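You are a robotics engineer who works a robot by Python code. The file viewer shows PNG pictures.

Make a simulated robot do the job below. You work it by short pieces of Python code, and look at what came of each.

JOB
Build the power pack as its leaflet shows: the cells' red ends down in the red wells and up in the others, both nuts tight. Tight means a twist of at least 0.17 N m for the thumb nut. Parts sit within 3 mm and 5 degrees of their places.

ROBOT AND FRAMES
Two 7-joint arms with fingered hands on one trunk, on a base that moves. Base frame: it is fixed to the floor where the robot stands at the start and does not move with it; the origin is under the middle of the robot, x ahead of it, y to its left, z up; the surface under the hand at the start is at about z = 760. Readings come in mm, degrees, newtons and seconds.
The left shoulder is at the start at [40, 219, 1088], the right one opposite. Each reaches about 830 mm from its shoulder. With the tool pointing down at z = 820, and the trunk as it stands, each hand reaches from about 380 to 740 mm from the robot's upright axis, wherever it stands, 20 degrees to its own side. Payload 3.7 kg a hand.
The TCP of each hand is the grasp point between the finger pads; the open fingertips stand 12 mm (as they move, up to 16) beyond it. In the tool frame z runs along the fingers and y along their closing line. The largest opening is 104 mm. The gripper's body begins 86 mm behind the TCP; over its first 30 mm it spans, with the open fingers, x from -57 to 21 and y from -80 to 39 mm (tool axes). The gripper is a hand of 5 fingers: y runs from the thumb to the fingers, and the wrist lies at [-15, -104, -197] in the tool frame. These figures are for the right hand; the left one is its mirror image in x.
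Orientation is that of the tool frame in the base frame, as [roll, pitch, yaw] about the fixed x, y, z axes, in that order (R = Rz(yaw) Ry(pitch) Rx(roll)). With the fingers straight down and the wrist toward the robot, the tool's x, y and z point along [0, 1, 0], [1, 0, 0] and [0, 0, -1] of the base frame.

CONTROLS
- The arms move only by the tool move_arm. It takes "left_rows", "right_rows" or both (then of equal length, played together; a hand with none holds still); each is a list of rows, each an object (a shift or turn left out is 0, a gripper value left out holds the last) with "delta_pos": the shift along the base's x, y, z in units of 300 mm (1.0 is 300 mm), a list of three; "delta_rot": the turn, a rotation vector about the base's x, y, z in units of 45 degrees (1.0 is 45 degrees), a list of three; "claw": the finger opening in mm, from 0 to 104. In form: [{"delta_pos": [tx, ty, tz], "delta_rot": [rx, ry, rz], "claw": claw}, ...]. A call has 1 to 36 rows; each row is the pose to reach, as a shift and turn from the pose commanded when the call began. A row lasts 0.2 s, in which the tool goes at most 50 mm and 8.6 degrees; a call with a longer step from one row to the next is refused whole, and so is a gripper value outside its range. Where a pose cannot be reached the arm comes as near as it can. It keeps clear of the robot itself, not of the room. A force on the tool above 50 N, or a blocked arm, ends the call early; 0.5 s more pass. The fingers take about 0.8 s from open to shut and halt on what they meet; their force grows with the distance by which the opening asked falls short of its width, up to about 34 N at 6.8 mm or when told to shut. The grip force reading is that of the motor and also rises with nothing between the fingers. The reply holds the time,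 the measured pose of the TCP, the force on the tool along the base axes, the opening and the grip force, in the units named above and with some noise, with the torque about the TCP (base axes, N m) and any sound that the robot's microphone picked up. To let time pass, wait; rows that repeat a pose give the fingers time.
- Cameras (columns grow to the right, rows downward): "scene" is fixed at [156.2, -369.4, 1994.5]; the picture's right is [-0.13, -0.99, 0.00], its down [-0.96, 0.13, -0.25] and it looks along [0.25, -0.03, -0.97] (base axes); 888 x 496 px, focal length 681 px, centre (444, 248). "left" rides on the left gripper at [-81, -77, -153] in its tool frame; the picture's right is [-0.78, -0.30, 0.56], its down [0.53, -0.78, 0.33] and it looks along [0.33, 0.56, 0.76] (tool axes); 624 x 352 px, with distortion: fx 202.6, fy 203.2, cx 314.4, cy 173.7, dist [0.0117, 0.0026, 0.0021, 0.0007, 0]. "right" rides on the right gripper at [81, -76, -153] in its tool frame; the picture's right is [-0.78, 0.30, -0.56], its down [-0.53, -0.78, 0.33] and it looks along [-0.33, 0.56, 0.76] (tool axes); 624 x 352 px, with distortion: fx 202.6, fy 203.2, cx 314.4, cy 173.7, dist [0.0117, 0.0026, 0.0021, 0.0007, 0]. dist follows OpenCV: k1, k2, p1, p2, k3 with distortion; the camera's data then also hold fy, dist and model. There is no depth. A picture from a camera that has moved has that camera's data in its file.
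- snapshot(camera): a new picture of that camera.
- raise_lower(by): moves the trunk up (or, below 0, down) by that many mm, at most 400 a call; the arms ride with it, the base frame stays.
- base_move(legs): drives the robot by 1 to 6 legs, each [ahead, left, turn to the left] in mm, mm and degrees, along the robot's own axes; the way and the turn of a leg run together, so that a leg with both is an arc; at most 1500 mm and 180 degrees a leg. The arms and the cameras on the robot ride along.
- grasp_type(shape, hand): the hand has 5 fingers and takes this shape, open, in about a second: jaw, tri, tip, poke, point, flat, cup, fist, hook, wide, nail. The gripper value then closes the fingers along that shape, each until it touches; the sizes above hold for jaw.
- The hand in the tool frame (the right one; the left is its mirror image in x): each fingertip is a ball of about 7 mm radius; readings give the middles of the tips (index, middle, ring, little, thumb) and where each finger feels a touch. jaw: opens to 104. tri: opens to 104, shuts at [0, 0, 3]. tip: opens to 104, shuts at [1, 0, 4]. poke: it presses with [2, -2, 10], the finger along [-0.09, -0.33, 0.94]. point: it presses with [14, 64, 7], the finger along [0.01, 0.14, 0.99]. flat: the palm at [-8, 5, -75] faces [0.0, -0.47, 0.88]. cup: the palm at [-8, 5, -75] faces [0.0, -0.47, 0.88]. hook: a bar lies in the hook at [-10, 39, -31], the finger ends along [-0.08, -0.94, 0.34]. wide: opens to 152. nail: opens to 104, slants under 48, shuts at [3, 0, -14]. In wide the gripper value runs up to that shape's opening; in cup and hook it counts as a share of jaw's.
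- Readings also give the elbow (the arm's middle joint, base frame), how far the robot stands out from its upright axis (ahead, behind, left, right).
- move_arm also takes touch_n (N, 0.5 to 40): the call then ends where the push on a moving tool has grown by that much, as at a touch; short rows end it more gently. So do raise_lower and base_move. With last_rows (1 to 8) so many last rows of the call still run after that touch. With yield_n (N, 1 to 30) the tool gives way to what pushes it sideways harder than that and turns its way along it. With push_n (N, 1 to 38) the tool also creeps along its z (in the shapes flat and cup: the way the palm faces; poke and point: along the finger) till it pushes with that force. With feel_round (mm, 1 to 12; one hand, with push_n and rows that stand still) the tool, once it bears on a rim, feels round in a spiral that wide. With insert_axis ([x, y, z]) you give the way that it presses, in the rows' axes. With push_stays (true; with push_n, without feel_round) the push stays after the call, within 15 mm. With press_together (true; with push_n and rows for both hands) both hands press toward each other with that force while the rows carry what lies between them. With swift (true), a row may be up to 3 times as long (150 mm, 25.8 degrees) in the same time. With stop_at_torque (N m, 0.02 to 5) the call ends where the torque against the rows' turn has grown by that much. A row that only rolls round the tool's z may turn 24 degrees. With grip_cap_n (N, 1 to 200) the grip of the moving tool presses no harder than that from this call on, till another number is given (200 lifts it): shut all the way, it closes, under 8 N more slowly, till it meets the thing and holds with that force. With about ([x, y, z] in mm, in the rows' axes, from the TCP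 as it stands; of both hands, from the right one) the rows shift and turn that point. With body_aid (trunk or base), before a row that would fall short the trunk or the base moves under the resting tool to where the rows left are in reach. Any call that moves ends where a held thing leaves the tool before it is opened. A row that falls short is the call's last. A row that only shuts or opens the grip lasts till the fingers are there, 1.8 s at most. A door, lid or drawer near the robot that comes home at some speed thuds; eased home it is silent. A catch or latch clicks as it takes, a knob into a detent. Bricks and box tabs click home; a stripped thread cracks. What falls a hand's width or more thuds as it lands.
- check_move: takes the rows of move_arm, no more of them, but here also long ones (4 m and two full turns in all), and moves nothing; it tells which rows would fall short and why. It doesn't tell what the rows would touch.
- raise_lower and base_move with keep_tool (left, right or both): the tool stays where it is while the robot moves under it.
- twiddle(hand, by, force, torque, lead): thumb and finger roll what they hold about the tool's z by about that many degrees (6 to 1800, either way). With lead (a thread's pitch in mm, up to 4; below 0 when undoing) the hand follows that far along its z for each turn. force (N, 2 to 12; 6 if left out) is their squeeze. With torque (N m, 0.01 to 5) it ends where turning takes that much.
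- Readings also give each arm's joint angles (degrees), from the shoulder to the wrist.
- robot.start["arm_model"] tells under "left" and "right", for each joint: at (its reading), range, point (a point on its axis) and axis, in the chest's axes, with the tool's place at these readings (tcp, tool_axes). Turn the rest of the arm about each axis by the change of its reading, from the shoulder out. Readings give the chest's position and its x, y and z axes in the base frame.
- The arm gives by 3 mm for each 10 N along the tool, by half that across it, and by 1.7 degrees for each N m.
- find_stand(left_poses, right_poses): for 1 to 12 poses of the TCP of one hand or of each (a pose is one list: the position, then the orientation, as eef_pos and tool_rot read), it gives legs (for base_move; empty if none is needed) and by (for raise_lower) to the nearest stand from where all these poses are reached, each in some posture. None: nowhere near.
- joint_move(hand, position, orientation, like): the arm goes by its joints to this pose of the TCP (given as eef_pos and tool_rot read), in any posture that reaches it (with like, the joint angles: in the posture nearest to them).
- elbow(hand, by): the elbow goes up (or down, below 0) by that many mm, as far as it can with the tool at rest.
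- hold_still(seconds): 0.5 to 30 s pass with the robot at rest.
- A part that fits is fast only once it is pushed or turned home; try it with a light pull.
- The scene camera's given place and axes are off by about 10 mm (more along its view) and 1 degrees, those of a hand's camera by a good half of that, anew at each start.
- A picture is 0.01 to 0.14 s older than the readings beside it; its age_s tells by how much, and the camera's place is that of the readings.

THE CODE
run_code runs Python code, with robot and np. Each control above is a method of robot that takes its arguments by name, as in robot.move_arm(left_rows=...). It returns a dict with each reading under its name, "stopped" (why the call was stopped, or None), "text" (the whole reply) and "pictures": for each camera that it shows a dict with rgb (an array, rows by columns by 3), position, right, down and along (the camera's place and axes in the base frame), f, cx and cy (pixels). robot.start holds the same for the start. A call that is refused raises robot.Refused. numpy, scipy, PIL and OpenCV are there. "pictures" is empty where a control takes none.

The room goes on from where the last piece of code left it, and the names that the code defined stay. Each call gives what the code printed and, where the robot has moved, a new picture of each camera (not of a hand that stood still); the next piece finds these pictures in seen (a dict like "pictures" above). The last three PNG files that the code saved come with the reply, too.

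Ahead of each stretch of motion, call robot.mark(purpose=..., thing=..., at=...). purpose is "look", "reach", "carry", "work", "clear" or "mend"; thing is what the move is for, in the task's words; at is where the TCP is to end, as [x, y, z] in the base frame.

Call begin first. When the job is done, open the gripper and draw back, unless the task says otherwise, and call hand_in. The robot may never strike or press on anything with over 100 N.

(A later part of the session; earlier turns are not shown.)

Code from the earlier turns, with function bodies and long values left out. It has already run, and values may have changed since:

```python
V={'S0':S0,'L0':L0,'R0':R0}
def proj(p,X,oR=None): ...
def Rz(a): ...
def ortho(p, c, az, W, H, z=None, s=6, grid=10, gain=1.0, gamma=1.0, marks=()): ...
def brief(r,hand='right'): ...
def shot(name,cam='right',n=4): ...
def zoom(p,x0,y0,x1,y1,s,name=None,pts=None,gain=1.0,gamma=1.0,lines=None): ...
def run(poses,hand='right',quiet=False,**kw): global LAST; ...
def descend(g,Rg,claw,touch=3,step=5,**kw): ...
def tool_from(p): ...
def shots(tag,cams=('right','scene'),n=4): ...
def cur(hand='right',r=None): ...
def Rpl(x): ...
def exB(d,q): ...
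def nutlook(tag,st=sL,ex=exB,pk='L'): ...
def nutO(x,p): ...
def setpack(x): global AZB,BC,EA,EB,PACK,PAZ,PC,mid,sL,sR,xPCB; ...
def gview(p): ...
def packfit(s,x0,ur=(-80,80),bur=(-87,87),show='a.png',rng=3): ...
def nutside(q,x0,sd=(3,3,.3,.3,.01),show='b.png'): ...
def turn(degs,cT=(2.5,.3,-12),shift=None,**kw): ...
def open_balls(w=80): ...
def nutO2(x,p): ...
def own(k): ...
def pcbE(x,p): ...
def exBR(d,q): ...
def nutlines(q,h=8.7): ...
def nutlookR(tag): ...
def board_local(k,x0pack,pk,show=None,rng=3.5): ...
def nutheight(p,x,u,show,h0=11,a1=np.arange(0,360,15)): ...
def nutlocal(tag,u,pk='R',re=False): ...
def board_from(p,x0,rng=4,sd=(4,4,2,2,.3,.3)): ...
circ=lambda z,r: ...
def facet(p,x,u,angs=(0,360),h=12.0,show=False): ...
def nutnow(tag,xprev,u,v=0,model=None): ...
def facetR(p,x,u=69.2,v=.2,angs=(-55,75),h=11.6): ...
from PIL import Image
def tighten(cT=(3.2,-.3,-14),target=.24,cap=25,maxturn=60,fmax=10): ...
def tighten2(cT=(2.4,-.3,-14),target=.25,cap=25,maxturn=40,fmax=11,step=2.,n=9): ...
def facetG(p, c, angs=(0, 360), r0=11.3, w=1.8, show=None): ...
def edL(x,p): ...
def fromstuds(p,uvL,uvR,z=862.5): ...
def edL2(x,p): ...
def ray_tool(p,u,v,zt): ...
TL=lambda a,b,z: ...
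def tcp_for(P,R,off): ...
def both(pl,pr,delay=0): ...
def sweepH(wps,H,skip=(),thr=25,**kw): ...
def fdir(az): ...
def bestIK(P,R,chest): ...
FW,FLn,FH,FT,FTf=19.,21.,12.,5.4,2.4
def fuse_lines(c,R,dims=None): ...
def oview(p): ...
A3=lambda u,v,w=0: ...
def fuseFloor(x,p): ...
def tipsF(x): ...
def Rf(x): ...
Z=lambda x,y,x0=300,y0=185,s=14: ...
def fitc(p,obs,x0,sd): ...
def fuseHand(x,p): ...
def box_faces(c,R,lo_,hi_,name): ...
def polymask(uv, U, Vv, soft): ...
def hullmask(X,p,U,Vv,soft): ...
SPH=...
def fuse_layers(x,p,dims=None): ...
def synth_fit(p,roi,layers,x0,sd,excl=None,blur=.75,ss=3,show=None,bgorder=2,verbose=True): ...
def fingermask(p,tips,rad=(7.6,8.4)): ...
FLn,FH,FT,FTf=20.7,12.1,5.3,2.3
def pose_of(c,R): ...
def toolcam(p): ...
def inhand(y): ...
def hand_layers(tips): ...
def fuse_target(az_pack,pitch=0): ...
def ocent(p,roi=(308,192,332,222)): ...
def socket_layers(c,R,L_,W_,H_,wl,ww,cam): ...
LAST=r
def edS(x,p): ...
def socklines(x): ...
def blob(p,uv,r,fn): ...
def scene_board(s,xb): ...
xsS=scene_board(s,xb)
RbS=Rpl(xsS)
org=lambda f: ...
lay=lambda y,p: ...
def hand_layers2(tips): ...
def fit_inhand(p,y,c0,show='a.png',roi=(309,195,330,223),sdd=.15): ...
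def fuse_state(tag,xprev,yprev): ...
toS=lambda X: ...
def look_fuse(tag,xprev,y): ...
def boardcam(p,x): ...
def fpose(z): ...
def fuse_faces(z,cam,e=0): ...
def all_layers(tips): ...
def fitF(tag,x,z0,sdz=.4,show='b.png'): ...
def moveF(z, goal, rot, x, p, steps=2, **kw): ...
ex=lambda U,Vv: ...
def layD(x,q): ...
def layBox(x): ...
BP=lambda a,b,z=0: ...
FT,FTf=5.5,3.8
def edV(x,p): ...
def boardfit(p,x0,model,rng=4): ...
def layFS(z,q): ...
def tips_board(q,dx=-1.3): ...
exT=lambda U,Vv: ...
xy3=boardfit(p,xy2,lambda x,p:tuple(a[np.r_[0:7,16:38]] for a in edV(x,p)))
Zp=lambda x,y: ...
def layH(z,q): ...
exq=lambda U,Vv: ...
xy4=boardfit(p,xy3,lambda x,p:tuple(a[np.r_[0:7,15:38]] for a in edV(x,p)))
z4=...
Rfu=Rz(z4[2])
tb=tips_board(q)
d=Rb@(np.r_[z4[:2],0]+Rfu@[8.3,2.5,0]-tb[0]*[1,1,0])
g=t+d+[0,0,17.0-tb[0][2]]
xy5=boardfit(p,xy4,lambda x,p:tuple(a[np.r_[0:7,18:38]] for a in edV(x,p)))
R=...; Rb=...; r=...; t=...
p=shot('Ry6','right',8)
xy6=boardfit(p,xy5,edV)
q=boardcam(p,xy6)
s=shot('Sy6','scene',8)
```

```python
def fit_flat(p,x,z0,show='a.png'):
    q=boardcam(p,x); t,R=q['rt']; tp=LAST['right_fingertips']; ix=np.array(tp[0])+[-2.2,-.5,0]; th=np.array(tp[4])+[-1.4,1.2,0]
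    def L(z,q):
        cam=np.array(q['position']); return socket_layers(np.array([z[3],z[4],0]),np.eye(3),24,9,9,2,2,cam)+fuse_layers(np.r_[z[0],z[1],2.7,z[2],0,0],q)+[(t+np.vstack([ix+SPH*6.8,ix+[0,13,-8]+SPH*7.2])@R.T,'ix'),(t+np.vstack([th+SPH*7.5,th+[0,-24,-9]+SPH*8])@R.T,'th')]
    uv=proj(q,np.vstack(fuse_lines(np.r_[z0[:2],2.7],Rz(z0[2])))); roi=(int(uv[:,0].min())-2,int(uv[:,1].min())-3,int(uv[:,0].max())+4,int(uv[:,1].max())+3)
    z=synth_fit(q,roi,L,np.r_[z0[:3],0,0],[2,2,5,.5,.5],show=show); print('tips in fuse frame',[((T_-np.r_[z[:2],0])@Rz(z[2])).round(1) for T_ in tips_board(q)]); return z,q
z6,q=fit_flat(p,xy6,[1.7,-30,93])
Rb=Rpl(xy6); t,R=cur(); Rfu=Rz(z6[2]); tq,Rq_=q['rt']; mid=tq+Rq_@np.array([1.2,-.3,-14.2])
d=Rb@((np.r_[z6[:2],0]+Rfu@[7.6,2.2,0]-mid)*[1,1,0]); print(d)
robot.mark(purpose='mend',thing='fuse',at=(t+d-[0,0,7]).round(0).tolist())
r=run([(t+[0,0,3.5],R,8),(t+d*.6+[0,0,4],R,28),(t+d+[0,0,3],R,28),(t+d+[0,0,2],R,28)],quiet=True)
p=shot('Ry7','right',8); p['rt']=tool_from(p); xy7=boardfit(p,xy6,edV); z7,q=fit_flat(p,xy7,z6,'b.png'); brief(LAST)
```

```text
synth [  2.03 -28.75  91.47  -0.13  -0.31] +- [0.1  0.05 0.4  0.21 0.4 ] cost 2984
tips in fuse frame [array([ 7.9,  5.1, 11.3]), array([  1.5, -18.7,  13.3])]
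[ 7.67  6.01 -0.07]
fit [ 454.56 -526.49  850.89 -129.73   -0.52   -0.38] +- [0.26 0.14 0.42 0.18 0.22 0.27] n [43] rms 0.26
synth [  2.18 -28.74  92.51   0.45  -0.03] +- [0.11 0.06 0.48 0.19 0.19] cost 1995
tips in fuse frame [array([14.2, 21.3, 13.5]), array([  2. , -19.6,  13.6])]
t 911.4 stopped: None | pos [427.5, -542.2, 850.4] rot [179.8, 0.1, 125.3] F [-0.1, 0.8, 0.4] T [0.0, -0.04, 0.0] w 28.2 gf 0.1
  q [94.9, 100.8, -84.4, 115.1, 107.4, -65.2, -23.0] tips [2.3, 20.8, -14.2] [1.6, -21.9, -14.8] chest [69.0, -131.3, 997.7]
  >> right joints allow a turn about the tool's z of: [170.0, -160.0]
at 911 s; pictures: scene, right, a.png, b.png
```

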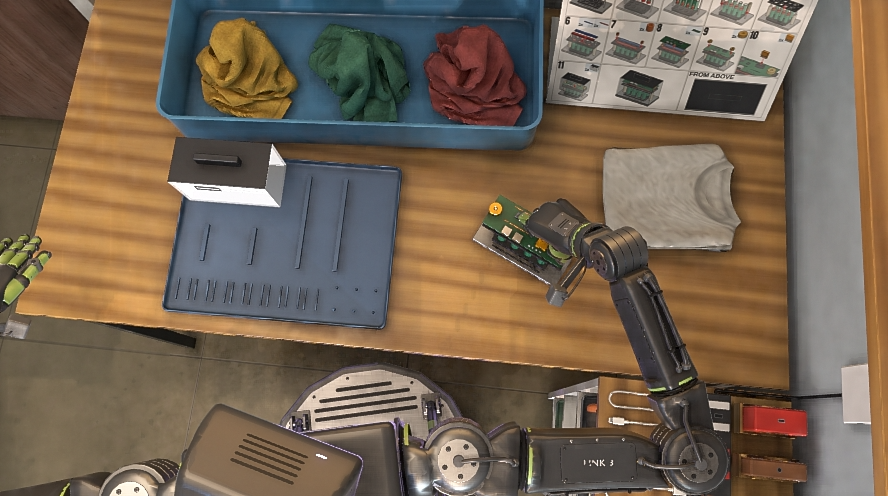

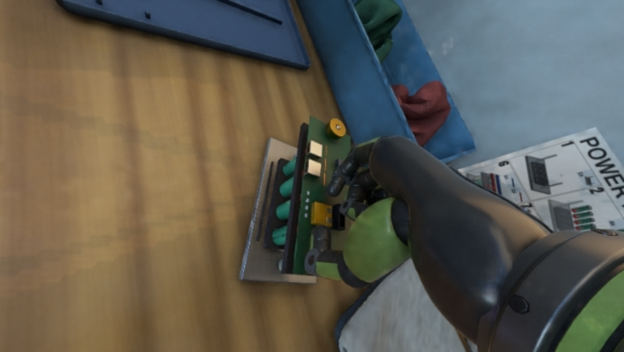

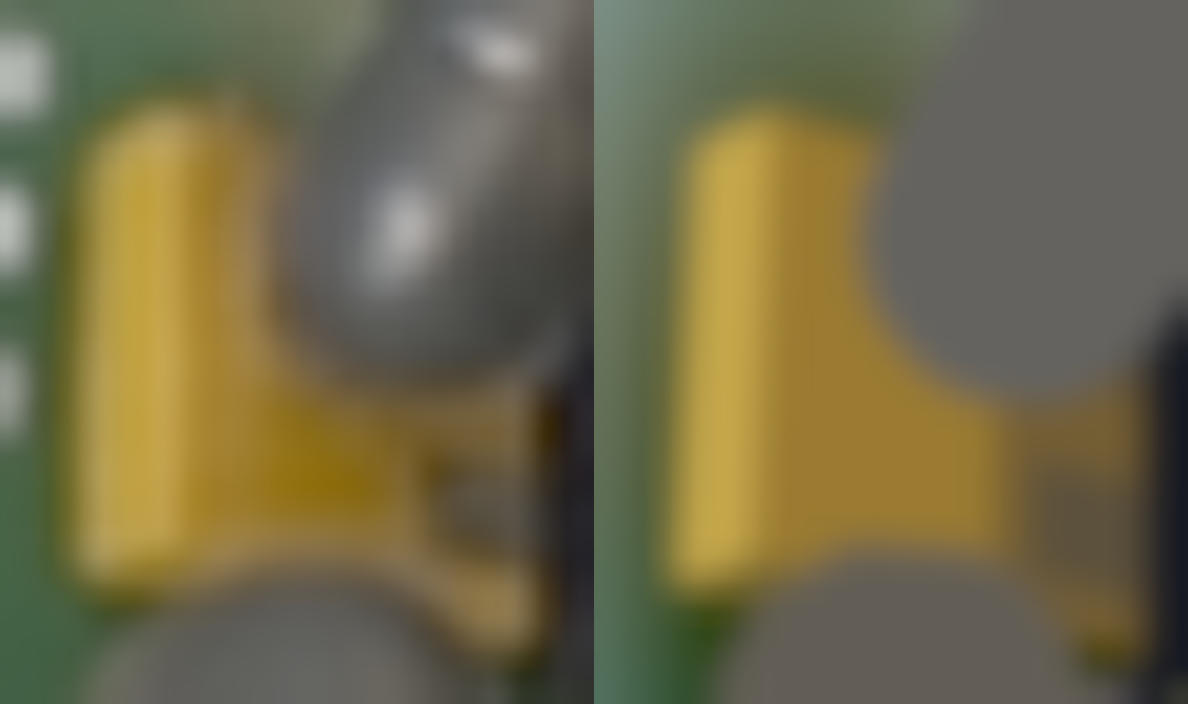

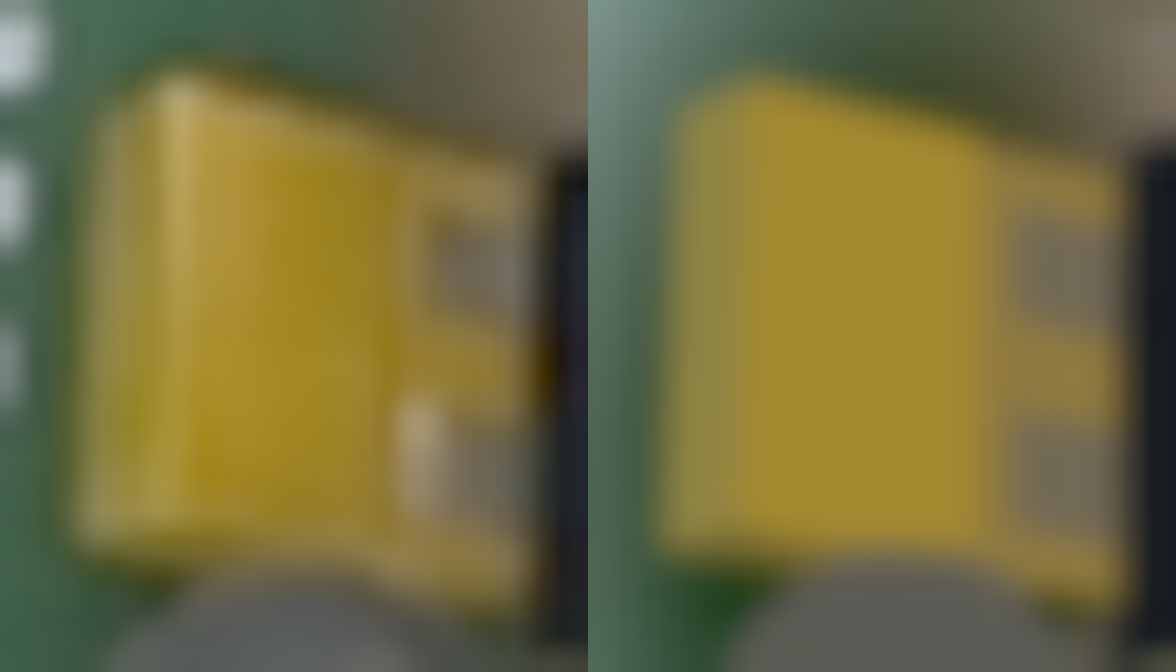

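```python
t,R=cur(); Rb=Rpl(xy7); g=t+Rb@Rz(z7[2])@[-1.7,1.8,0]+[0,0,-9]
r=descend(g,R,28,touch=2.2,step=2.2)
p=shot('Ry8','right',6); p['rt']=tool_from(p); xy8=boardfit(p,xy7,edV); q=boardcam(p,xy8); tb=[((T_-np.r_[z7[:2],0])@Rz(z7[2])).round(1) for T_ in tips_board(q)]; print(tb)
if tb[1][2]<8.6 and 5<(tb[0][0]+tb[1][0])/2<8.2:
    t,R=cur(); r=run([(t,R,0)],grip_cap_n=5,push_n=3)
    if r['right_grasp_force']<2.5:
        r=robot.move_arm(right_rows=[{'claw':0}]*4); LAST=r; brief(r)
p=shot('Ry9','right',8); p['rt']=tool_from(p); zoom(p,295,185,350,240,15,'a.png',gamma=.6)
```

```text
t 912.7 stopped: None | pos [426.4, -539.0, 842.4] rot [179.7, 0.2, 125.3] F [0.1, 0.8, 3.8] T [0.07, -0.04, -0.04] w 28.5 gf 0.0
  q [94.1, 101.2, -85.2, 116.0, 106.8, -63.5, -22.9] tips [2.3, 20.8, -14.2] [1.6, -21.9, -14.8] chest [69.0, -131.2, 997.8]
  >> right joints allow a turn about the tool's z of: [170.0, -160.0]
fit [ 453.62 -527.2   850.2  -129.78   -0.79   -0.42] +- [0.26 0.15 0.42 0.19 0.23 0.27] n [39] rms 0.27
[array([11.9, 23.4,  6.5]), array([ -0.2, -17.6,   6.5])]
t 913.4 stopped: None | pos [426.6, -539.1, 842.9] rot [179.7, 0.2, 125.2] F [2.8, -1.8, 4.4] T [0.09, -0.1, -0.07] w 15.7 gf 0.1
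  q [94.1, 101.2, -85.2, 115.9, 106.8, -63.5, -22.9] tips [3.0, 12.6, -13.1] [3.5, -17.5, -15.1] chest [69.0, -131.1, 997.7]
  >> right joints allow a turn about the tool's z of: [170.0, -160.0]
t 914.5 stopped: None | pos [425.4, -538.5, 842.9] rot [179.8, 0.1, 125.3] F [-1.4, -0.8, 3.8] T [0.01, 0.02, -0.03] w 9.0 gf 5.0
  q [94.2, 101.1, -85.1, 115.9, 106.9, -63.7, -22.9] tips [3.8, 9.8, -14.5] [1.3, -12.6, -16.0] chest [68.7, -131.0, 997.7]
  >> left_mean force: [0.1, 0.13, -0.1]
  >> right_mean force: [0.32, -0.52, 3.58]
  >> right_touch: [[3.5, 8.9, -13.9], -, -, -, [4.1, -10.0, -10.0]]
  >> right joints allow a turn about the tool's z of: [170.0, -160.0]
at 915 s; pictures: scene, right, a.png
```

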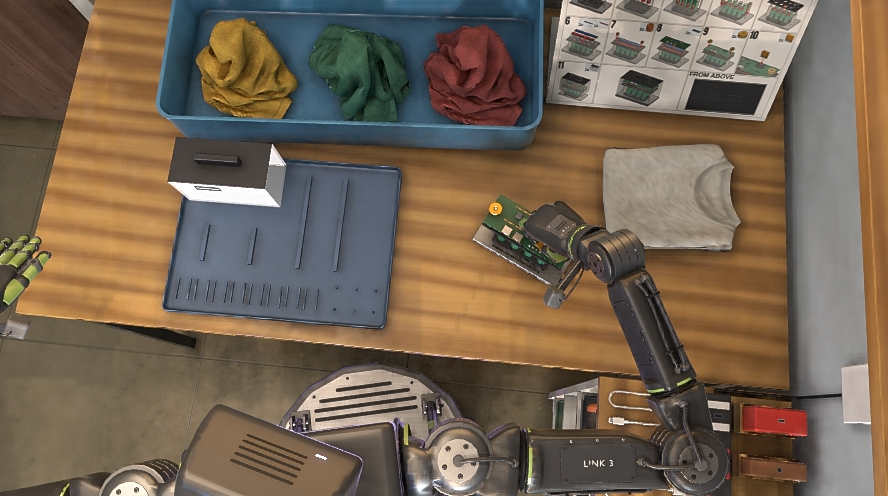

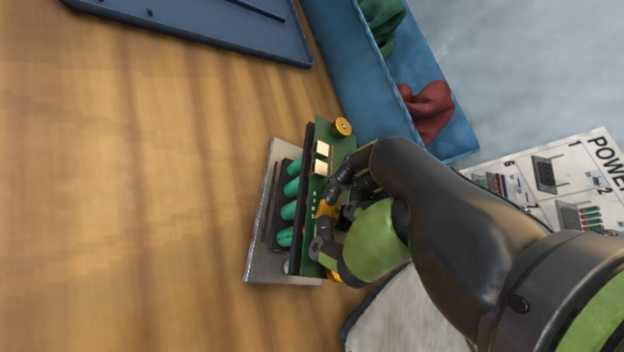

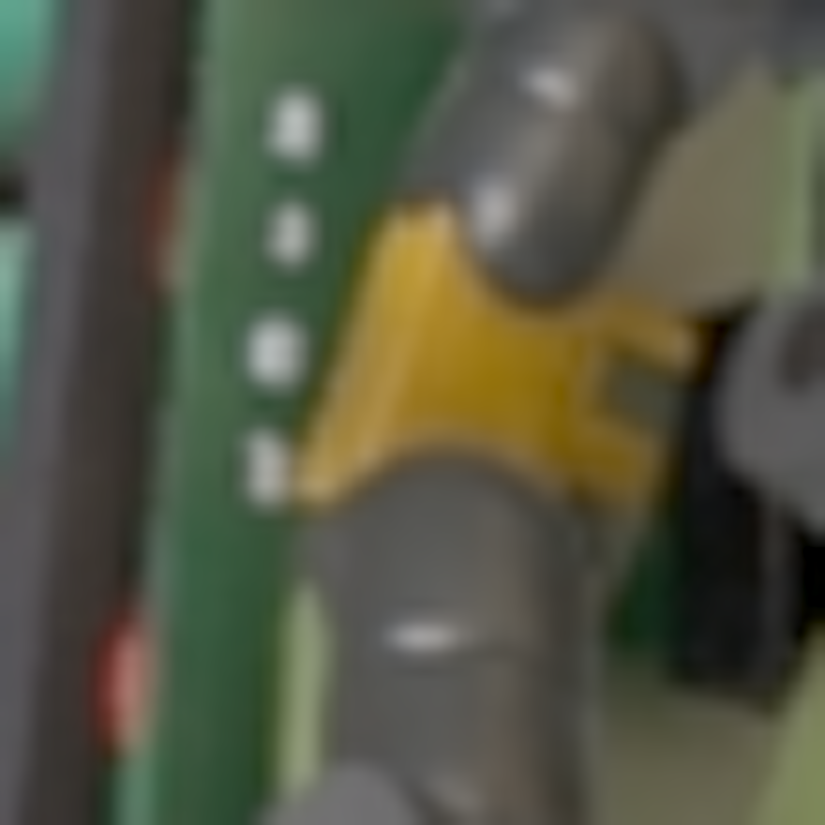

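```python
r=robot.move_arm(right_rows=[{'claw':0}]*3,grip_cap_n=3); LAST=r; brief(r)
p=shot('Rz0','right',8); p['rt']=tool_from(p); zoom(p,295,185,350,240,15,'a.png',gamma=.6)
xz0=boardfit(p,xy8,edV); q=boardcam(p,xz0); print([(T_+[28,10,0]).round(1) for T_ in tips_board(q)])
```

```text
t 915.5 stopped: None | pos [425.8, -538.2, 842.5] rot [179.8, 0.2, 125.3] F [-0.4, 0.3, 4.3] T [0.01, 0.0, -0.04] w 9.1 gf 3.1
  q [94.1, 101.1, -85.1, 115.9, 106.8, -63.6, -22.9] tips [3.8, 9.8, -14.5] [1.3, -12.6, -16.0] chest [68.9, -131.0, 997.7]
  >> left_mean force: [-0.05, 0.14, 0.09]
  >> right_mean force: [-0.02, -0.45, 3.61]
  >> right joints allow a turn about the tool's z of: [170.0, -160.0]
fit [ 454.65 -525.76  849.56 -130.26   -0.77   -0.35] +- [0.27 0.16 0.44 0.19 0.22 0.28] n [40] rms 0.23
[array([ 16.6, -13. ,   7.2]), array([ 38.9, -16.2,   8.4])]
at 916 s; pictures: scene, a.png
```

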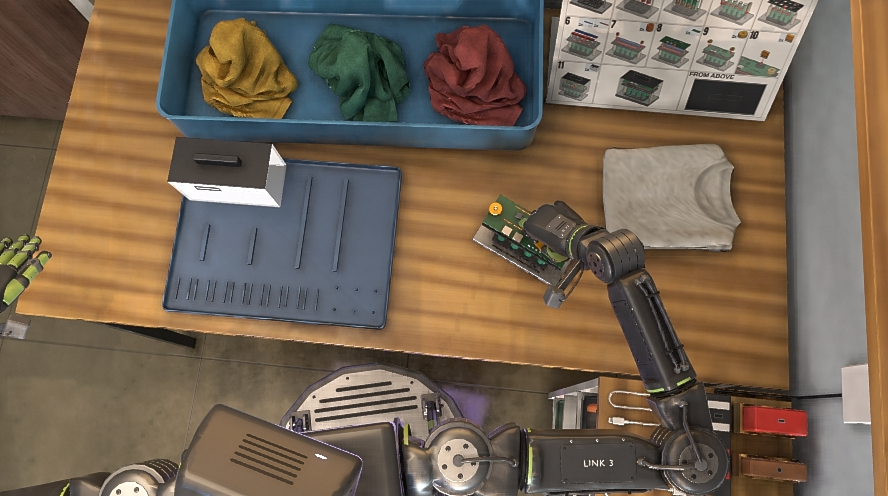

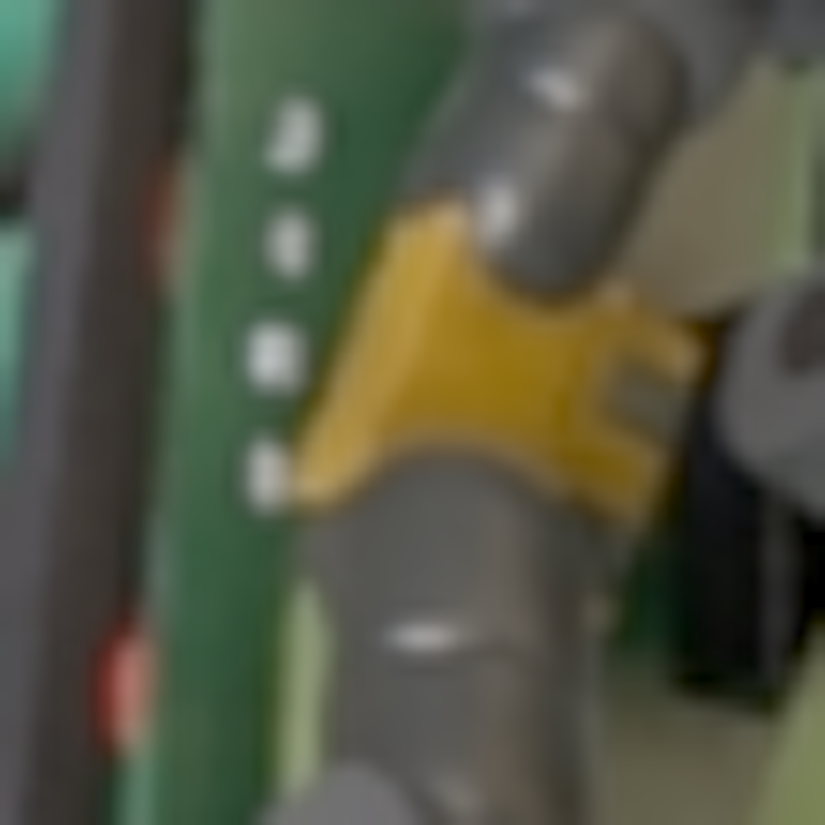

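```python
t,R=cur(); r=run([(t+[0,0,z],R,None) for z in (1,2,3.5,5)])
p=shot('Rz1','right',8); p['rt']=tool_from(p); zoom(p,295,185,350,240,15,'a.png',gamma=.6)
xz1=boardfit(p,xz0,edV); q=boardcam(p,xz1); print([(T_+[28,10,0]).round(1) for T_ in tips_board(q)])
```

```text
t 916.6 stopped: None | pos [424.5, -538.3, 846.8] rot [179.8, 0.1, 125.3] F [0.6, 0.5, -0.5] T [-0.06, -0.02, -0.02] w 7.9 gf 3.3
  q [94.3, 101.1, -84.6, 115.9, 107.0, -64.3, -22.6] tips [3.6, 9.2, -14.7] [1.9, -14.3, -15.1] chest [69.0, -131.3, 997.7]
  >> right_touch: [[3.7, 6.3, -13.4], -, -, -, [4.7, -11.0, -8.0]]
  >> right joints allow a turn about the tool's z of: [170.0, -160.0]
fit [ 454.68 -525.71  849.64 -130.3    -0.66   -0.37] +- [0.26 0.15 0.42 0.18 0.22 0.27] n [40] rms 0.24
[array([ 17.5, -12.6,  10. ]), array([ 40.7, -16.7,  10.1])]
at 917 s; pictures: scene, right, a.png
```

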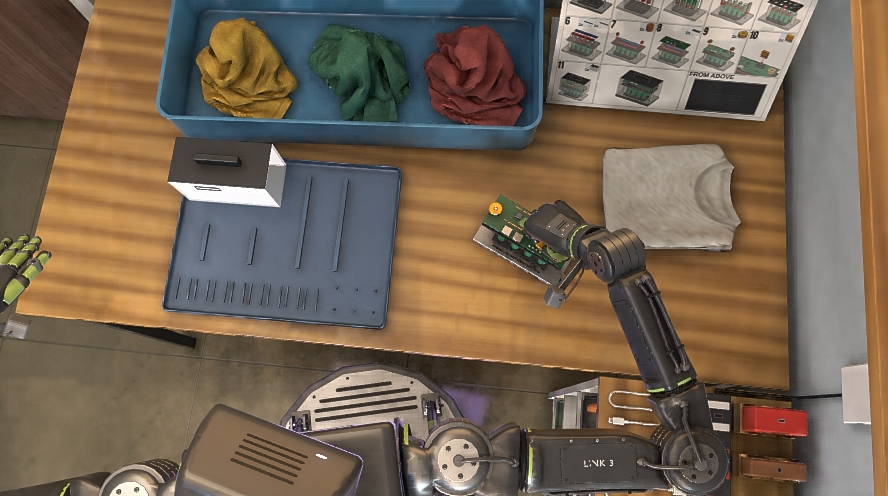

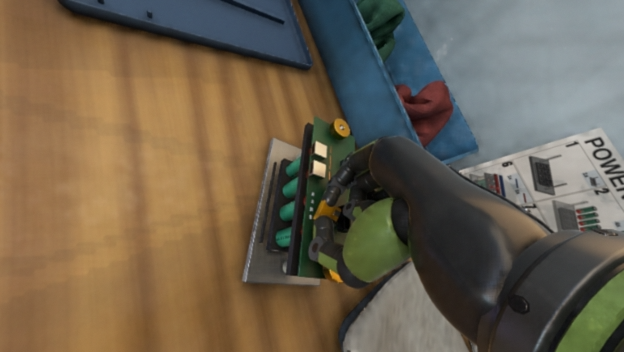

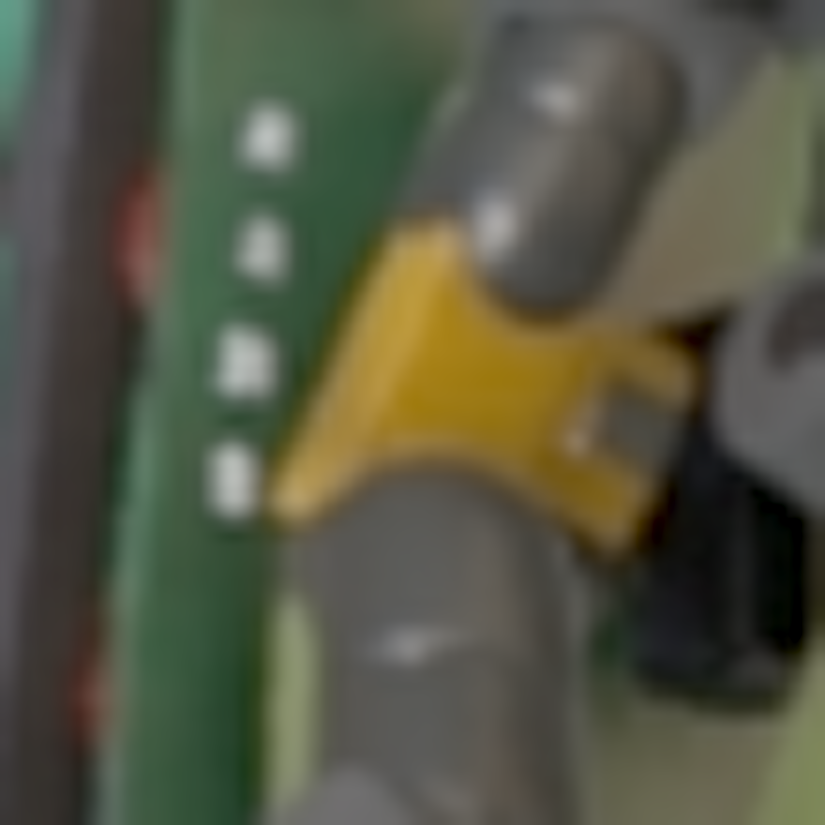

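```python
obs=[([0,9.5,-2.7],Zp(395,235)),([0,-9.5,-2.7],Zp(272,505)),([FLn,9.5,1.9],Zp(700,358)),([FLn,-9.5,1.9],Zp(622,556))]
xq=fitc(q,obs,np.array([-1,-31,6,72,0,10.]),[3,3,1.5,10,10,10])
def layH(z,q):
    t,R=q['rt']; tp=LAST['right_fingertips']; ix=np.array(tp[0])+[-2.2+z[6],-.5+z[7],0]; th=np.array(tp[4])+[-1.4+z[8],1.2+z[9],0]; cam=np.array(q['position'])
    return socket_layers(np.zeros(3),np.eye(3),24,9,9,2,2,cam)+fuse_layers(z[:6],q)+[(t+np.vstack([ix+SPH*5.8,ix+[0,13,-8]+SPH*6.5])@R.T,'ix'),(t+np.vstack([th+SPH*7.5,th+[0,-24,-9]+SPH*8])@R.T,'th')]
xq2=synth_fit(q,(312,196,342,225),layH,np.r_[xq,0,0,0,0],[1.5,1.5,.8,5,5,5,1,1,1,1],show='b.png')
Rq=Rf(xq2); print('tips in fuse frame',[((T_-xq2[:3])@Rq).round(1) for T_ in tips_board(q)])
print('lowest corners',[round(float((xq2[:3]+Rq@v)[2]),1) for v in ([0,9.5,-2.7],[0,-9.5,-2.7],[FLn,9.5,-1.9],[FLn,-9.5,-1.9])])
```

```text
fit [ -4.  -29.6   2.8  67.8 -31.8  -9.9] +- [0.5 0.9 1.2 1.  1.9 1.7] res [-1.   1.3 -0.3 -1.6  1.  -1.4  0.3  1.6]
synth [ -3.66 -28.45   1.18  69.9  -32.87 -11.93  -0.26   1.57   0.56   0.24] +- [0.14 0.13 0.17 0.73 1.09 1.25 0.22 0.21 0.13 0.12] cost 3418
tips in fuse frame [array([7.5, 7.1, 7.3]), array([ 11. , -15.2,   0.5])]
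lowest corners [-2.7, 0.6, 9.2, 12.5]
at 917 s; pictures: b.png
```

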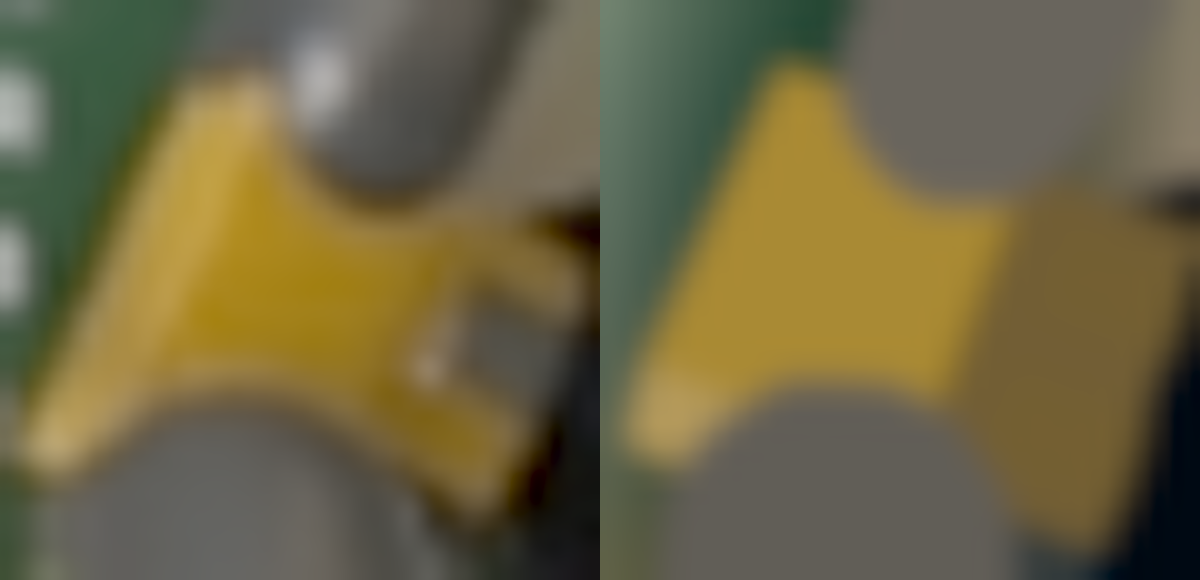

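```python
import inspect
print(brief(LAST) if 'LAST' in globals() else None)
```

```text
t 916.6 stopped: None | pos [424.5, -538.3, 846.8] rot [179.8, 0.1, 125.3] F [0.6, 0.5, -0.5] T [-0.06, -0.02, -0.02] w 7.9 gf 3.3
  q [94.3, 101.1, -84.6, 115.9, 107.0, -64.3, -22.6] tips [3.6, 9.2, -14.7] [1.9, -14.3, -15.1] chest [69.0, -131.3, 997.7]
  >> right_touch: [[3.7, 6.3, -13.4], -, -, -, [4.7, -11.0, -8.0]]
  >> right joints allow a turn about the tool's z of: [170.0, -160.0]
None
at 917 s; pictures: none, as the robot has not moved
```

```python
R_,S_=shots('a1',n=6)
Image.fromarray(R_['rgb']).resize((1248,704),Image.LANCZOS).save('r.png')
uv=proj(R_,np.array([cur()[0]+cur()[1]@[2.6,-1.2,-14]]))[0]; print(uv)
zoom(R_,int(uv[0])-70,int(uv[1])-45,int(uv[0])+70,int(uv[1])+45,8,'rz.png')
uv=proj(S_,np.array([BP(28,0,0)]))[0]; print(uv)
zoom(S_,int(uv[0])-50,int(uv[1])-40,int(uv[0])+50,int(uv[1])+40,10,'sz.png')
```

```text
[324.22 210.9 ]
[544.5  238.93]
at 917 s; pictures: r.png, rz.png, sz.png
```

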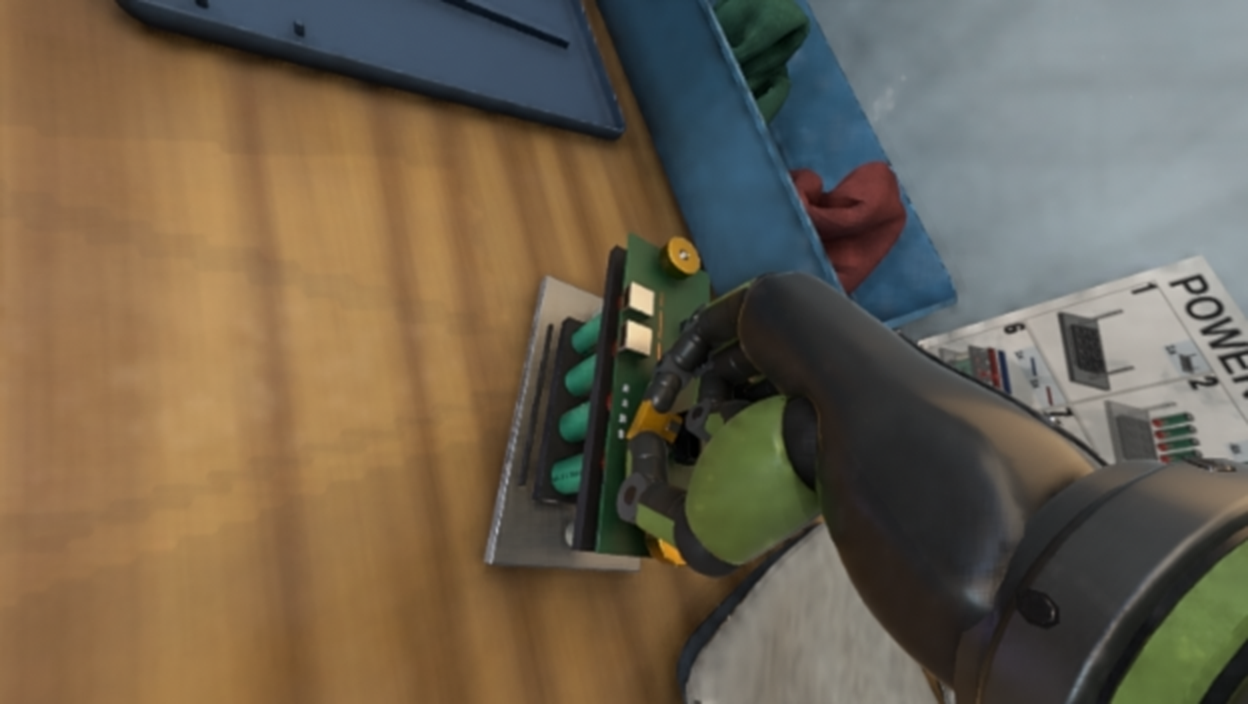

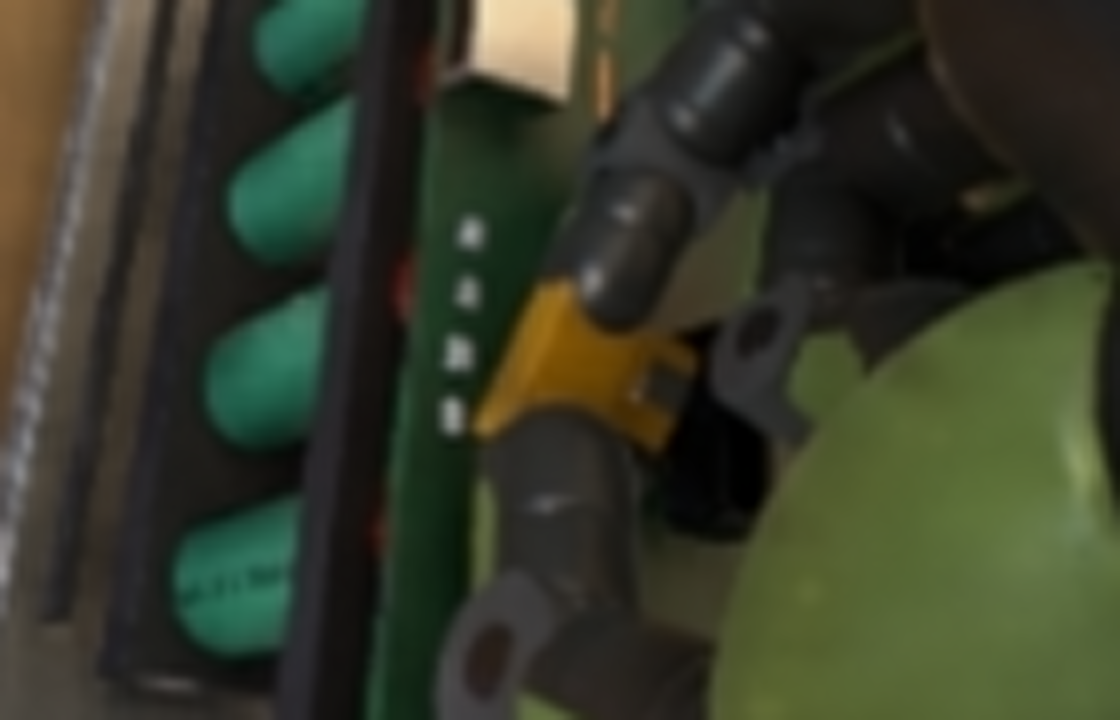

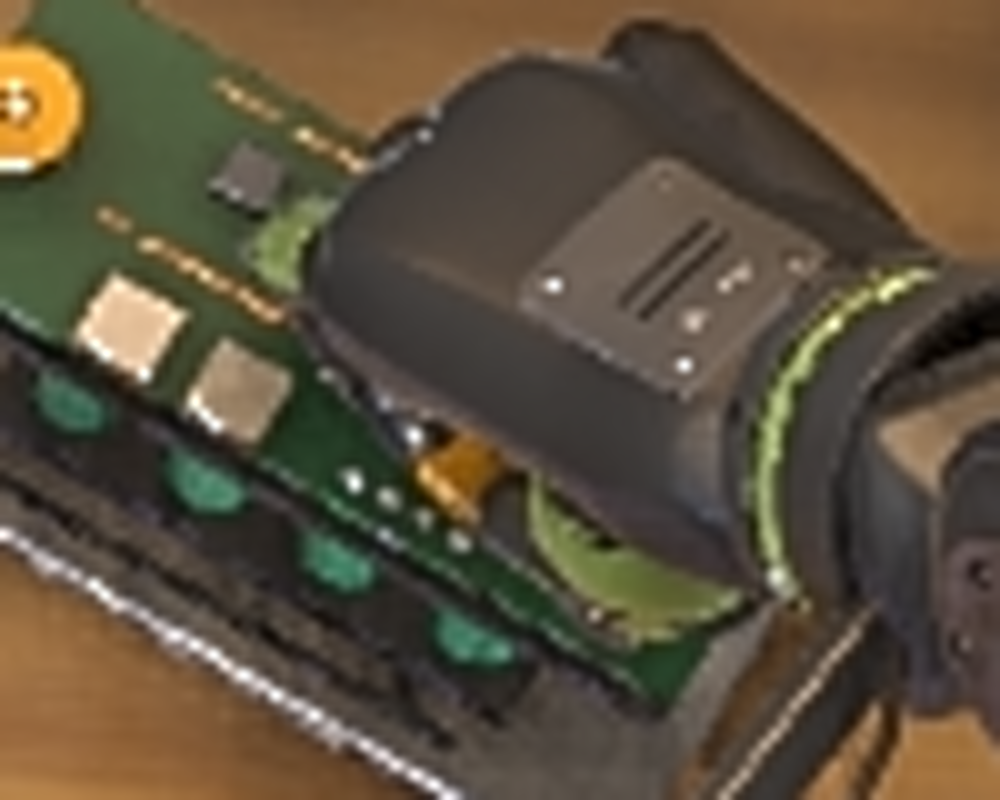

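```python
xa=boardfit(R_,xz1,edV); print(xa.round(2))
qa=boardcam(R_,xa); print('tips',[t.round(1) for t in tips_board(qa)], 'tool',qa['rt'][0].round(1))
print(FW,FLn,FH,FT,FTf)
zoom(R_,304,190,352,232,22,'rz.png',gamma=.55)
zoom(S_,525,232,555,260,30,'sz.png',gamma=.7)
```

```text
fit [ 454.66 -525.68  849.73 -130.31   -0.55   -0.4 ] +- [0.26 0.15 0.42 0.18 0.22 0.27] n [41] rms 0.26
[ 454.66 -525.68  849.73 -130.31   -0.55   -0.4 ]
tips [array([ -9.6, -23.5,  10.6]), array([ 13.6, -27.6,  10.7])] tool [ -0.3 -23.3  -4.2]
19.0 20.7 12.1 5.5 3.8
at 917 s; pictures: rz.png, sz.png
```

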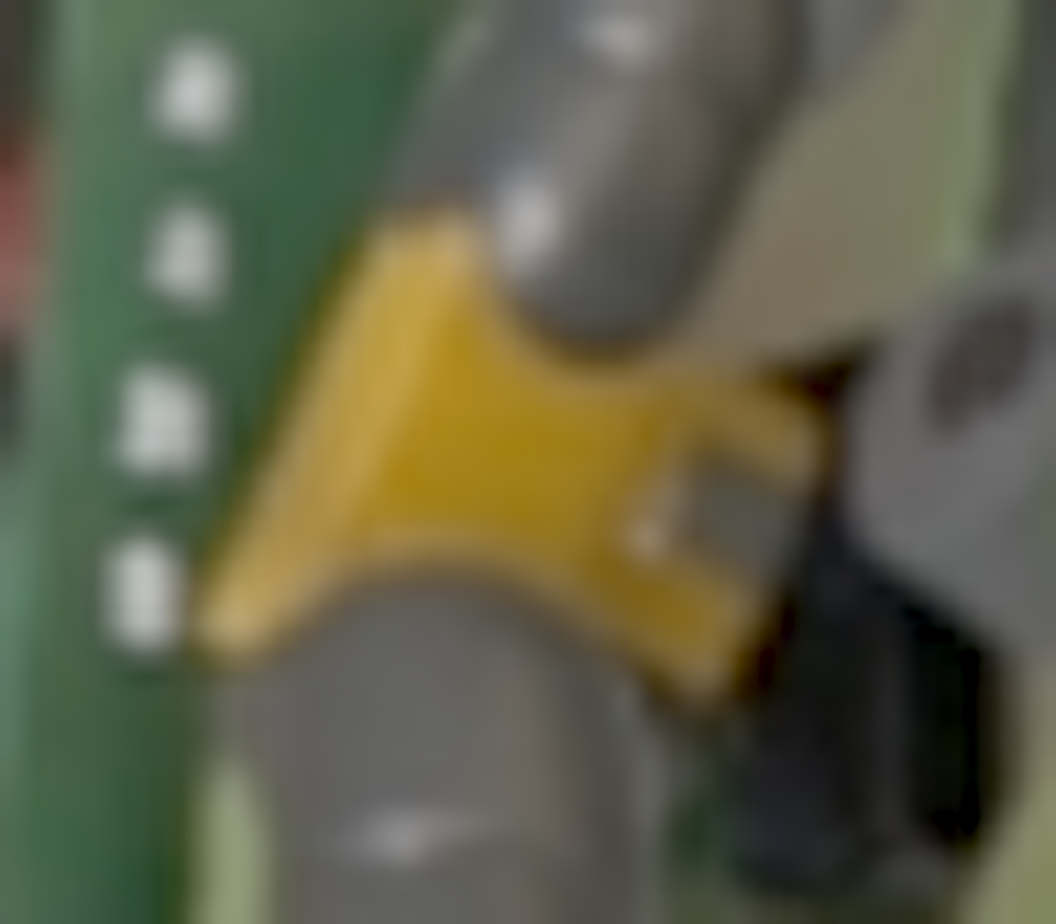

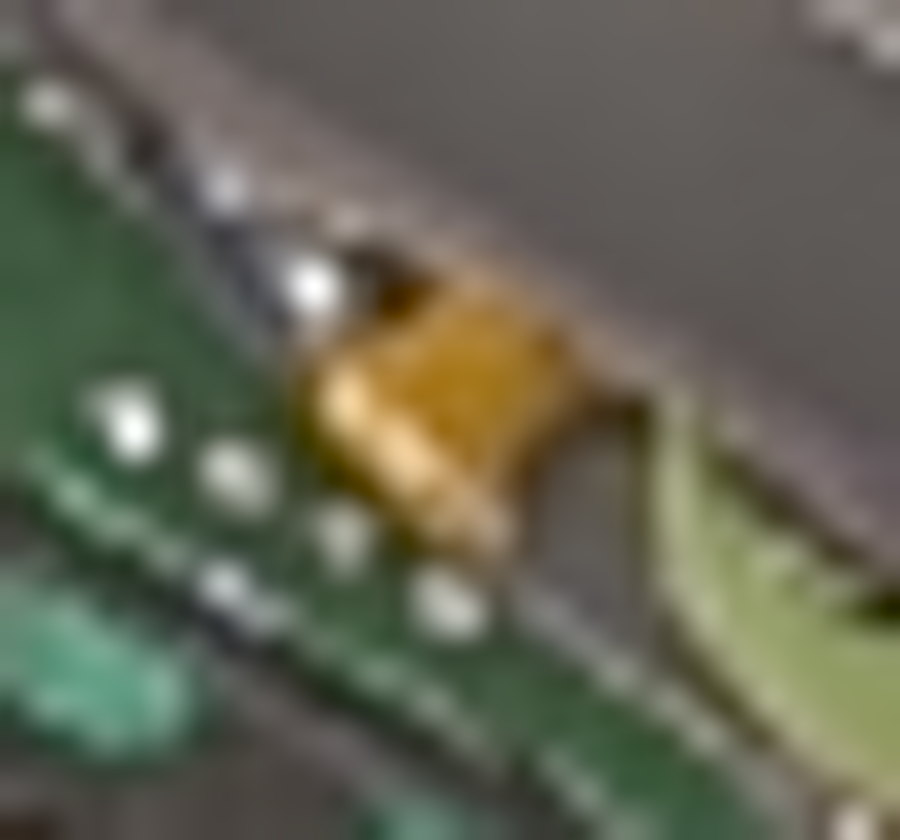

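```python
Z=lambda x,y:(304+(x+.5)/22-.5,190+(y+.5)/22-.5)
obs=[((0,-9.5,-2.75),Z(195,650)),((0,9.5,-2.75),Z(385,222)),((0,9.5,2.75),Z(468,210)),((20.7,9.5,1.9),Z(840,410)),((14.7,7,1.9),Z(700,445)),((20.7,7,1.9),Z(812,480)),((14.7,2,1.9),Z(640,555)),((20.7,2,1.9),Z(765,600)),((20.7,-2,1.9),Z(720,712))]
z=fitc(qa,obs,np.array([-3,-29,6.5,72,0,0.]),[3,3,2,8,15,10])
zoom(qa,304,190,352,232,22,'rz.png',gamma=.55,lines=fuse_lines(z[:3],Rf(z)))
for T_ in tips_board(qa): print(((T_-z[:3])@Rf(z)).round(1))
xs=scene_board(S_) if False else None
print(xsS)
```

```text
fit [ -0.7 -30.3   6.6  80.    1.6  19.2] +- [0.6 1.  1.4 1.2 1.6 2.5] res [ 0.   0.2  0.1 -0.6 -0.4  0.4 -0.4  1.1  0.  -0.7 -0.2  0.5  0.6 -0.4 -0.1  0.2  0.3 -0.6]
[ 5.  10.8  0.6]
[  5.  -11.4   8.4]
[ 454.16 -525.85  849.3  -129.6     0.      0.  ]
at 917 s; pictures: rz.png
```

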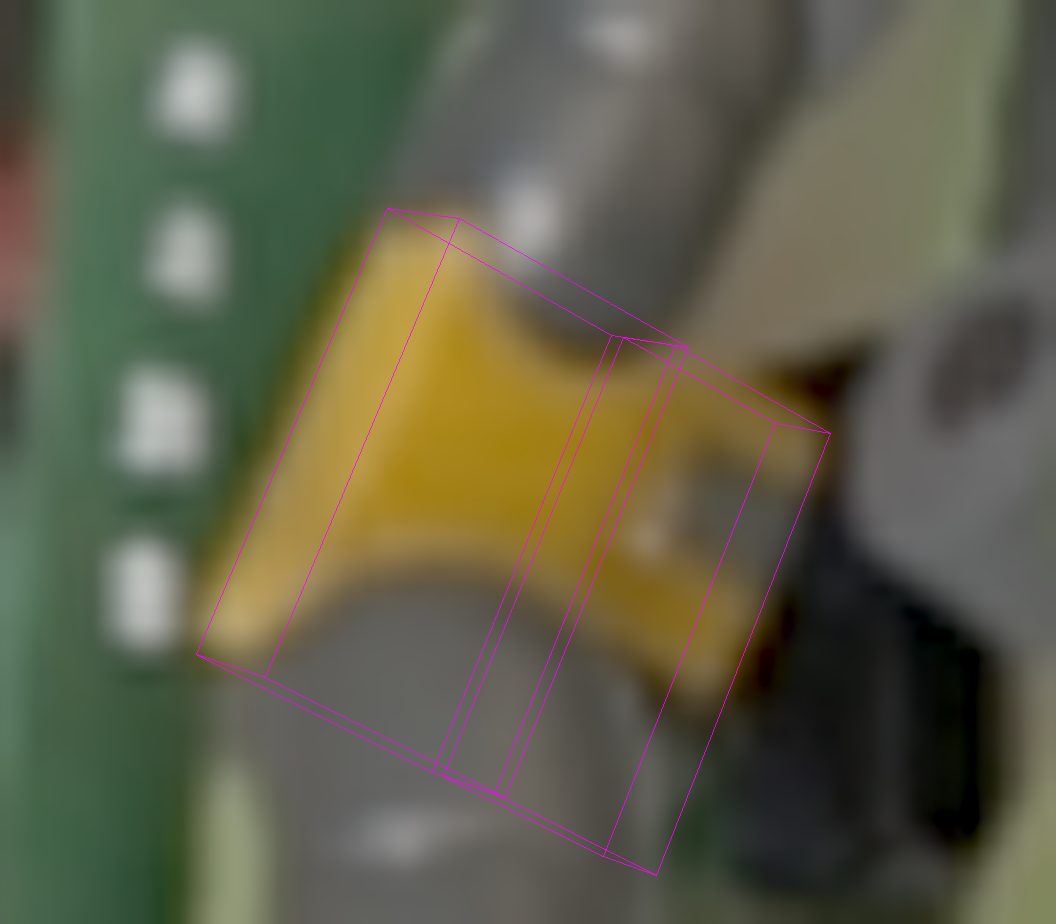

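```python
qs=boardcam(S_,xsS)
zoom(qs,525,232,555,260,30,'sz.png',gamma=.7,lines=fuse_lines(z[:3],Rf(z))[:2],pts={'i':tips_board(qa)[0][None],'t':tips_board(qa)[1][None]})
print(np.array(qs['position']).round(0), np.array(qa['position']).round(0))
print([k for k in V.keys()][-60:])
print(LAST['text'])
```

```text
[  41. -339. 1145.] [  54. -122.  146.]
['Rv0', 'Rv1', 'Sv1', 'Rv2', 'Sv2', 'Rv3', 'Sv3', 'Rv4', 'Sv4', 'Rw0', 'Sw0', 'Rw1', 'Sw1', 'Rw2', 'Sw2', 'Rw3', 'Sw3', 'Rw4', 'Rw5', 'Sw5', 'Rw6', 'Sw6', 'Rw7', 'Rw8', 'Rw9', 'Sw9', 'Rx0', 'Sx0', 'Rx1', 'Sx1', 'Rx2', 'Sx2', 'Rx3', 'Sx3', 'Rx4', 'Sx4', 'Rx5', 'Sx5', 'Rx6', 'Sx6', 'Rx7', 'Sx7', 'Ry0', 'Sy0', 'Ry1', 'Ry2', 'Ry3', 'Sy3', 'Ry4', 'Sy4', 'Ry5', 'Ry6', 'Sy6', 'Ry7', 'Ry8', 'Ry9', 'Rz0', 'Rz1', 'Ra1', 'Sa1']
time_s: 916.6
left_eef_pos: [420.6, 275.4, 948.7]
left_tool_rot: [-176.4, 0.3, 90.5]
left_force: [0.2, -0.3, -0.2]
left_ft_torque: [0.02, 0.03, 0.0]
left_width: 0.0
left_grasp_force: 0.1
left_shape: flat
left_fingertips: [[-10.9, 92.4, -20.4], [10.5, 102.9, -15.7], [31.9, 97.2, -24.4], [55.0, 76.4, -36.8], [-40.8, 57.0, -47.3]]
left_joint angles: [92.2, 94.9, -58.8, 121.0, 92.0, -88.7, 27.5]
left_elbow: [103.2, 406.1, 1007.2]
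right_eef_pos: [424.5, -538.3, 846.8]
right_tool_rot: [179.8, 0.1, 125.3]
right_force: [0.6, 0.5, -0.5]
right_ft_torque: [-0.06, -0.02, -0.02]
right_width: 7.9
right_grasp_force: 3.3
right_shape: nail
right_fingertips: [[3.6, 9.2, -14.7], [-8.0, -3.3, -53.5], [-25.5, -6.7, -61.9], [-35.6, -7.3, -67.1], [1.9, -14.3, -15.1]]
right_touch: [[3.7, 6.3, -13.4], -, -, -, [4.7, -11.0, -8.0]]
right_joint angles: [94.3, 101.1, -84.6, 115.9, 107.0, -64.3, -22.6]
right_elbow: [64.8, -668.8, 999.6]
right joints allow a turn about the tool's z of: [170.0, -160.0]
trunk travel left (down, up): [-235.0, 236.0]
robot x, y, heading: [70.7, -130.5, -0.3]
stands out: [464.0, 425.0, 602.0, 593.0]
chest position: [69.0, -131.3, 997.7]
chest axes: [[1.0, -0.0048, 0.0007], [0.0048, 1.0, 0.0001], [-0.0007, -0.0001, 1.0]]
at 917 s; pictures: sz.png
```

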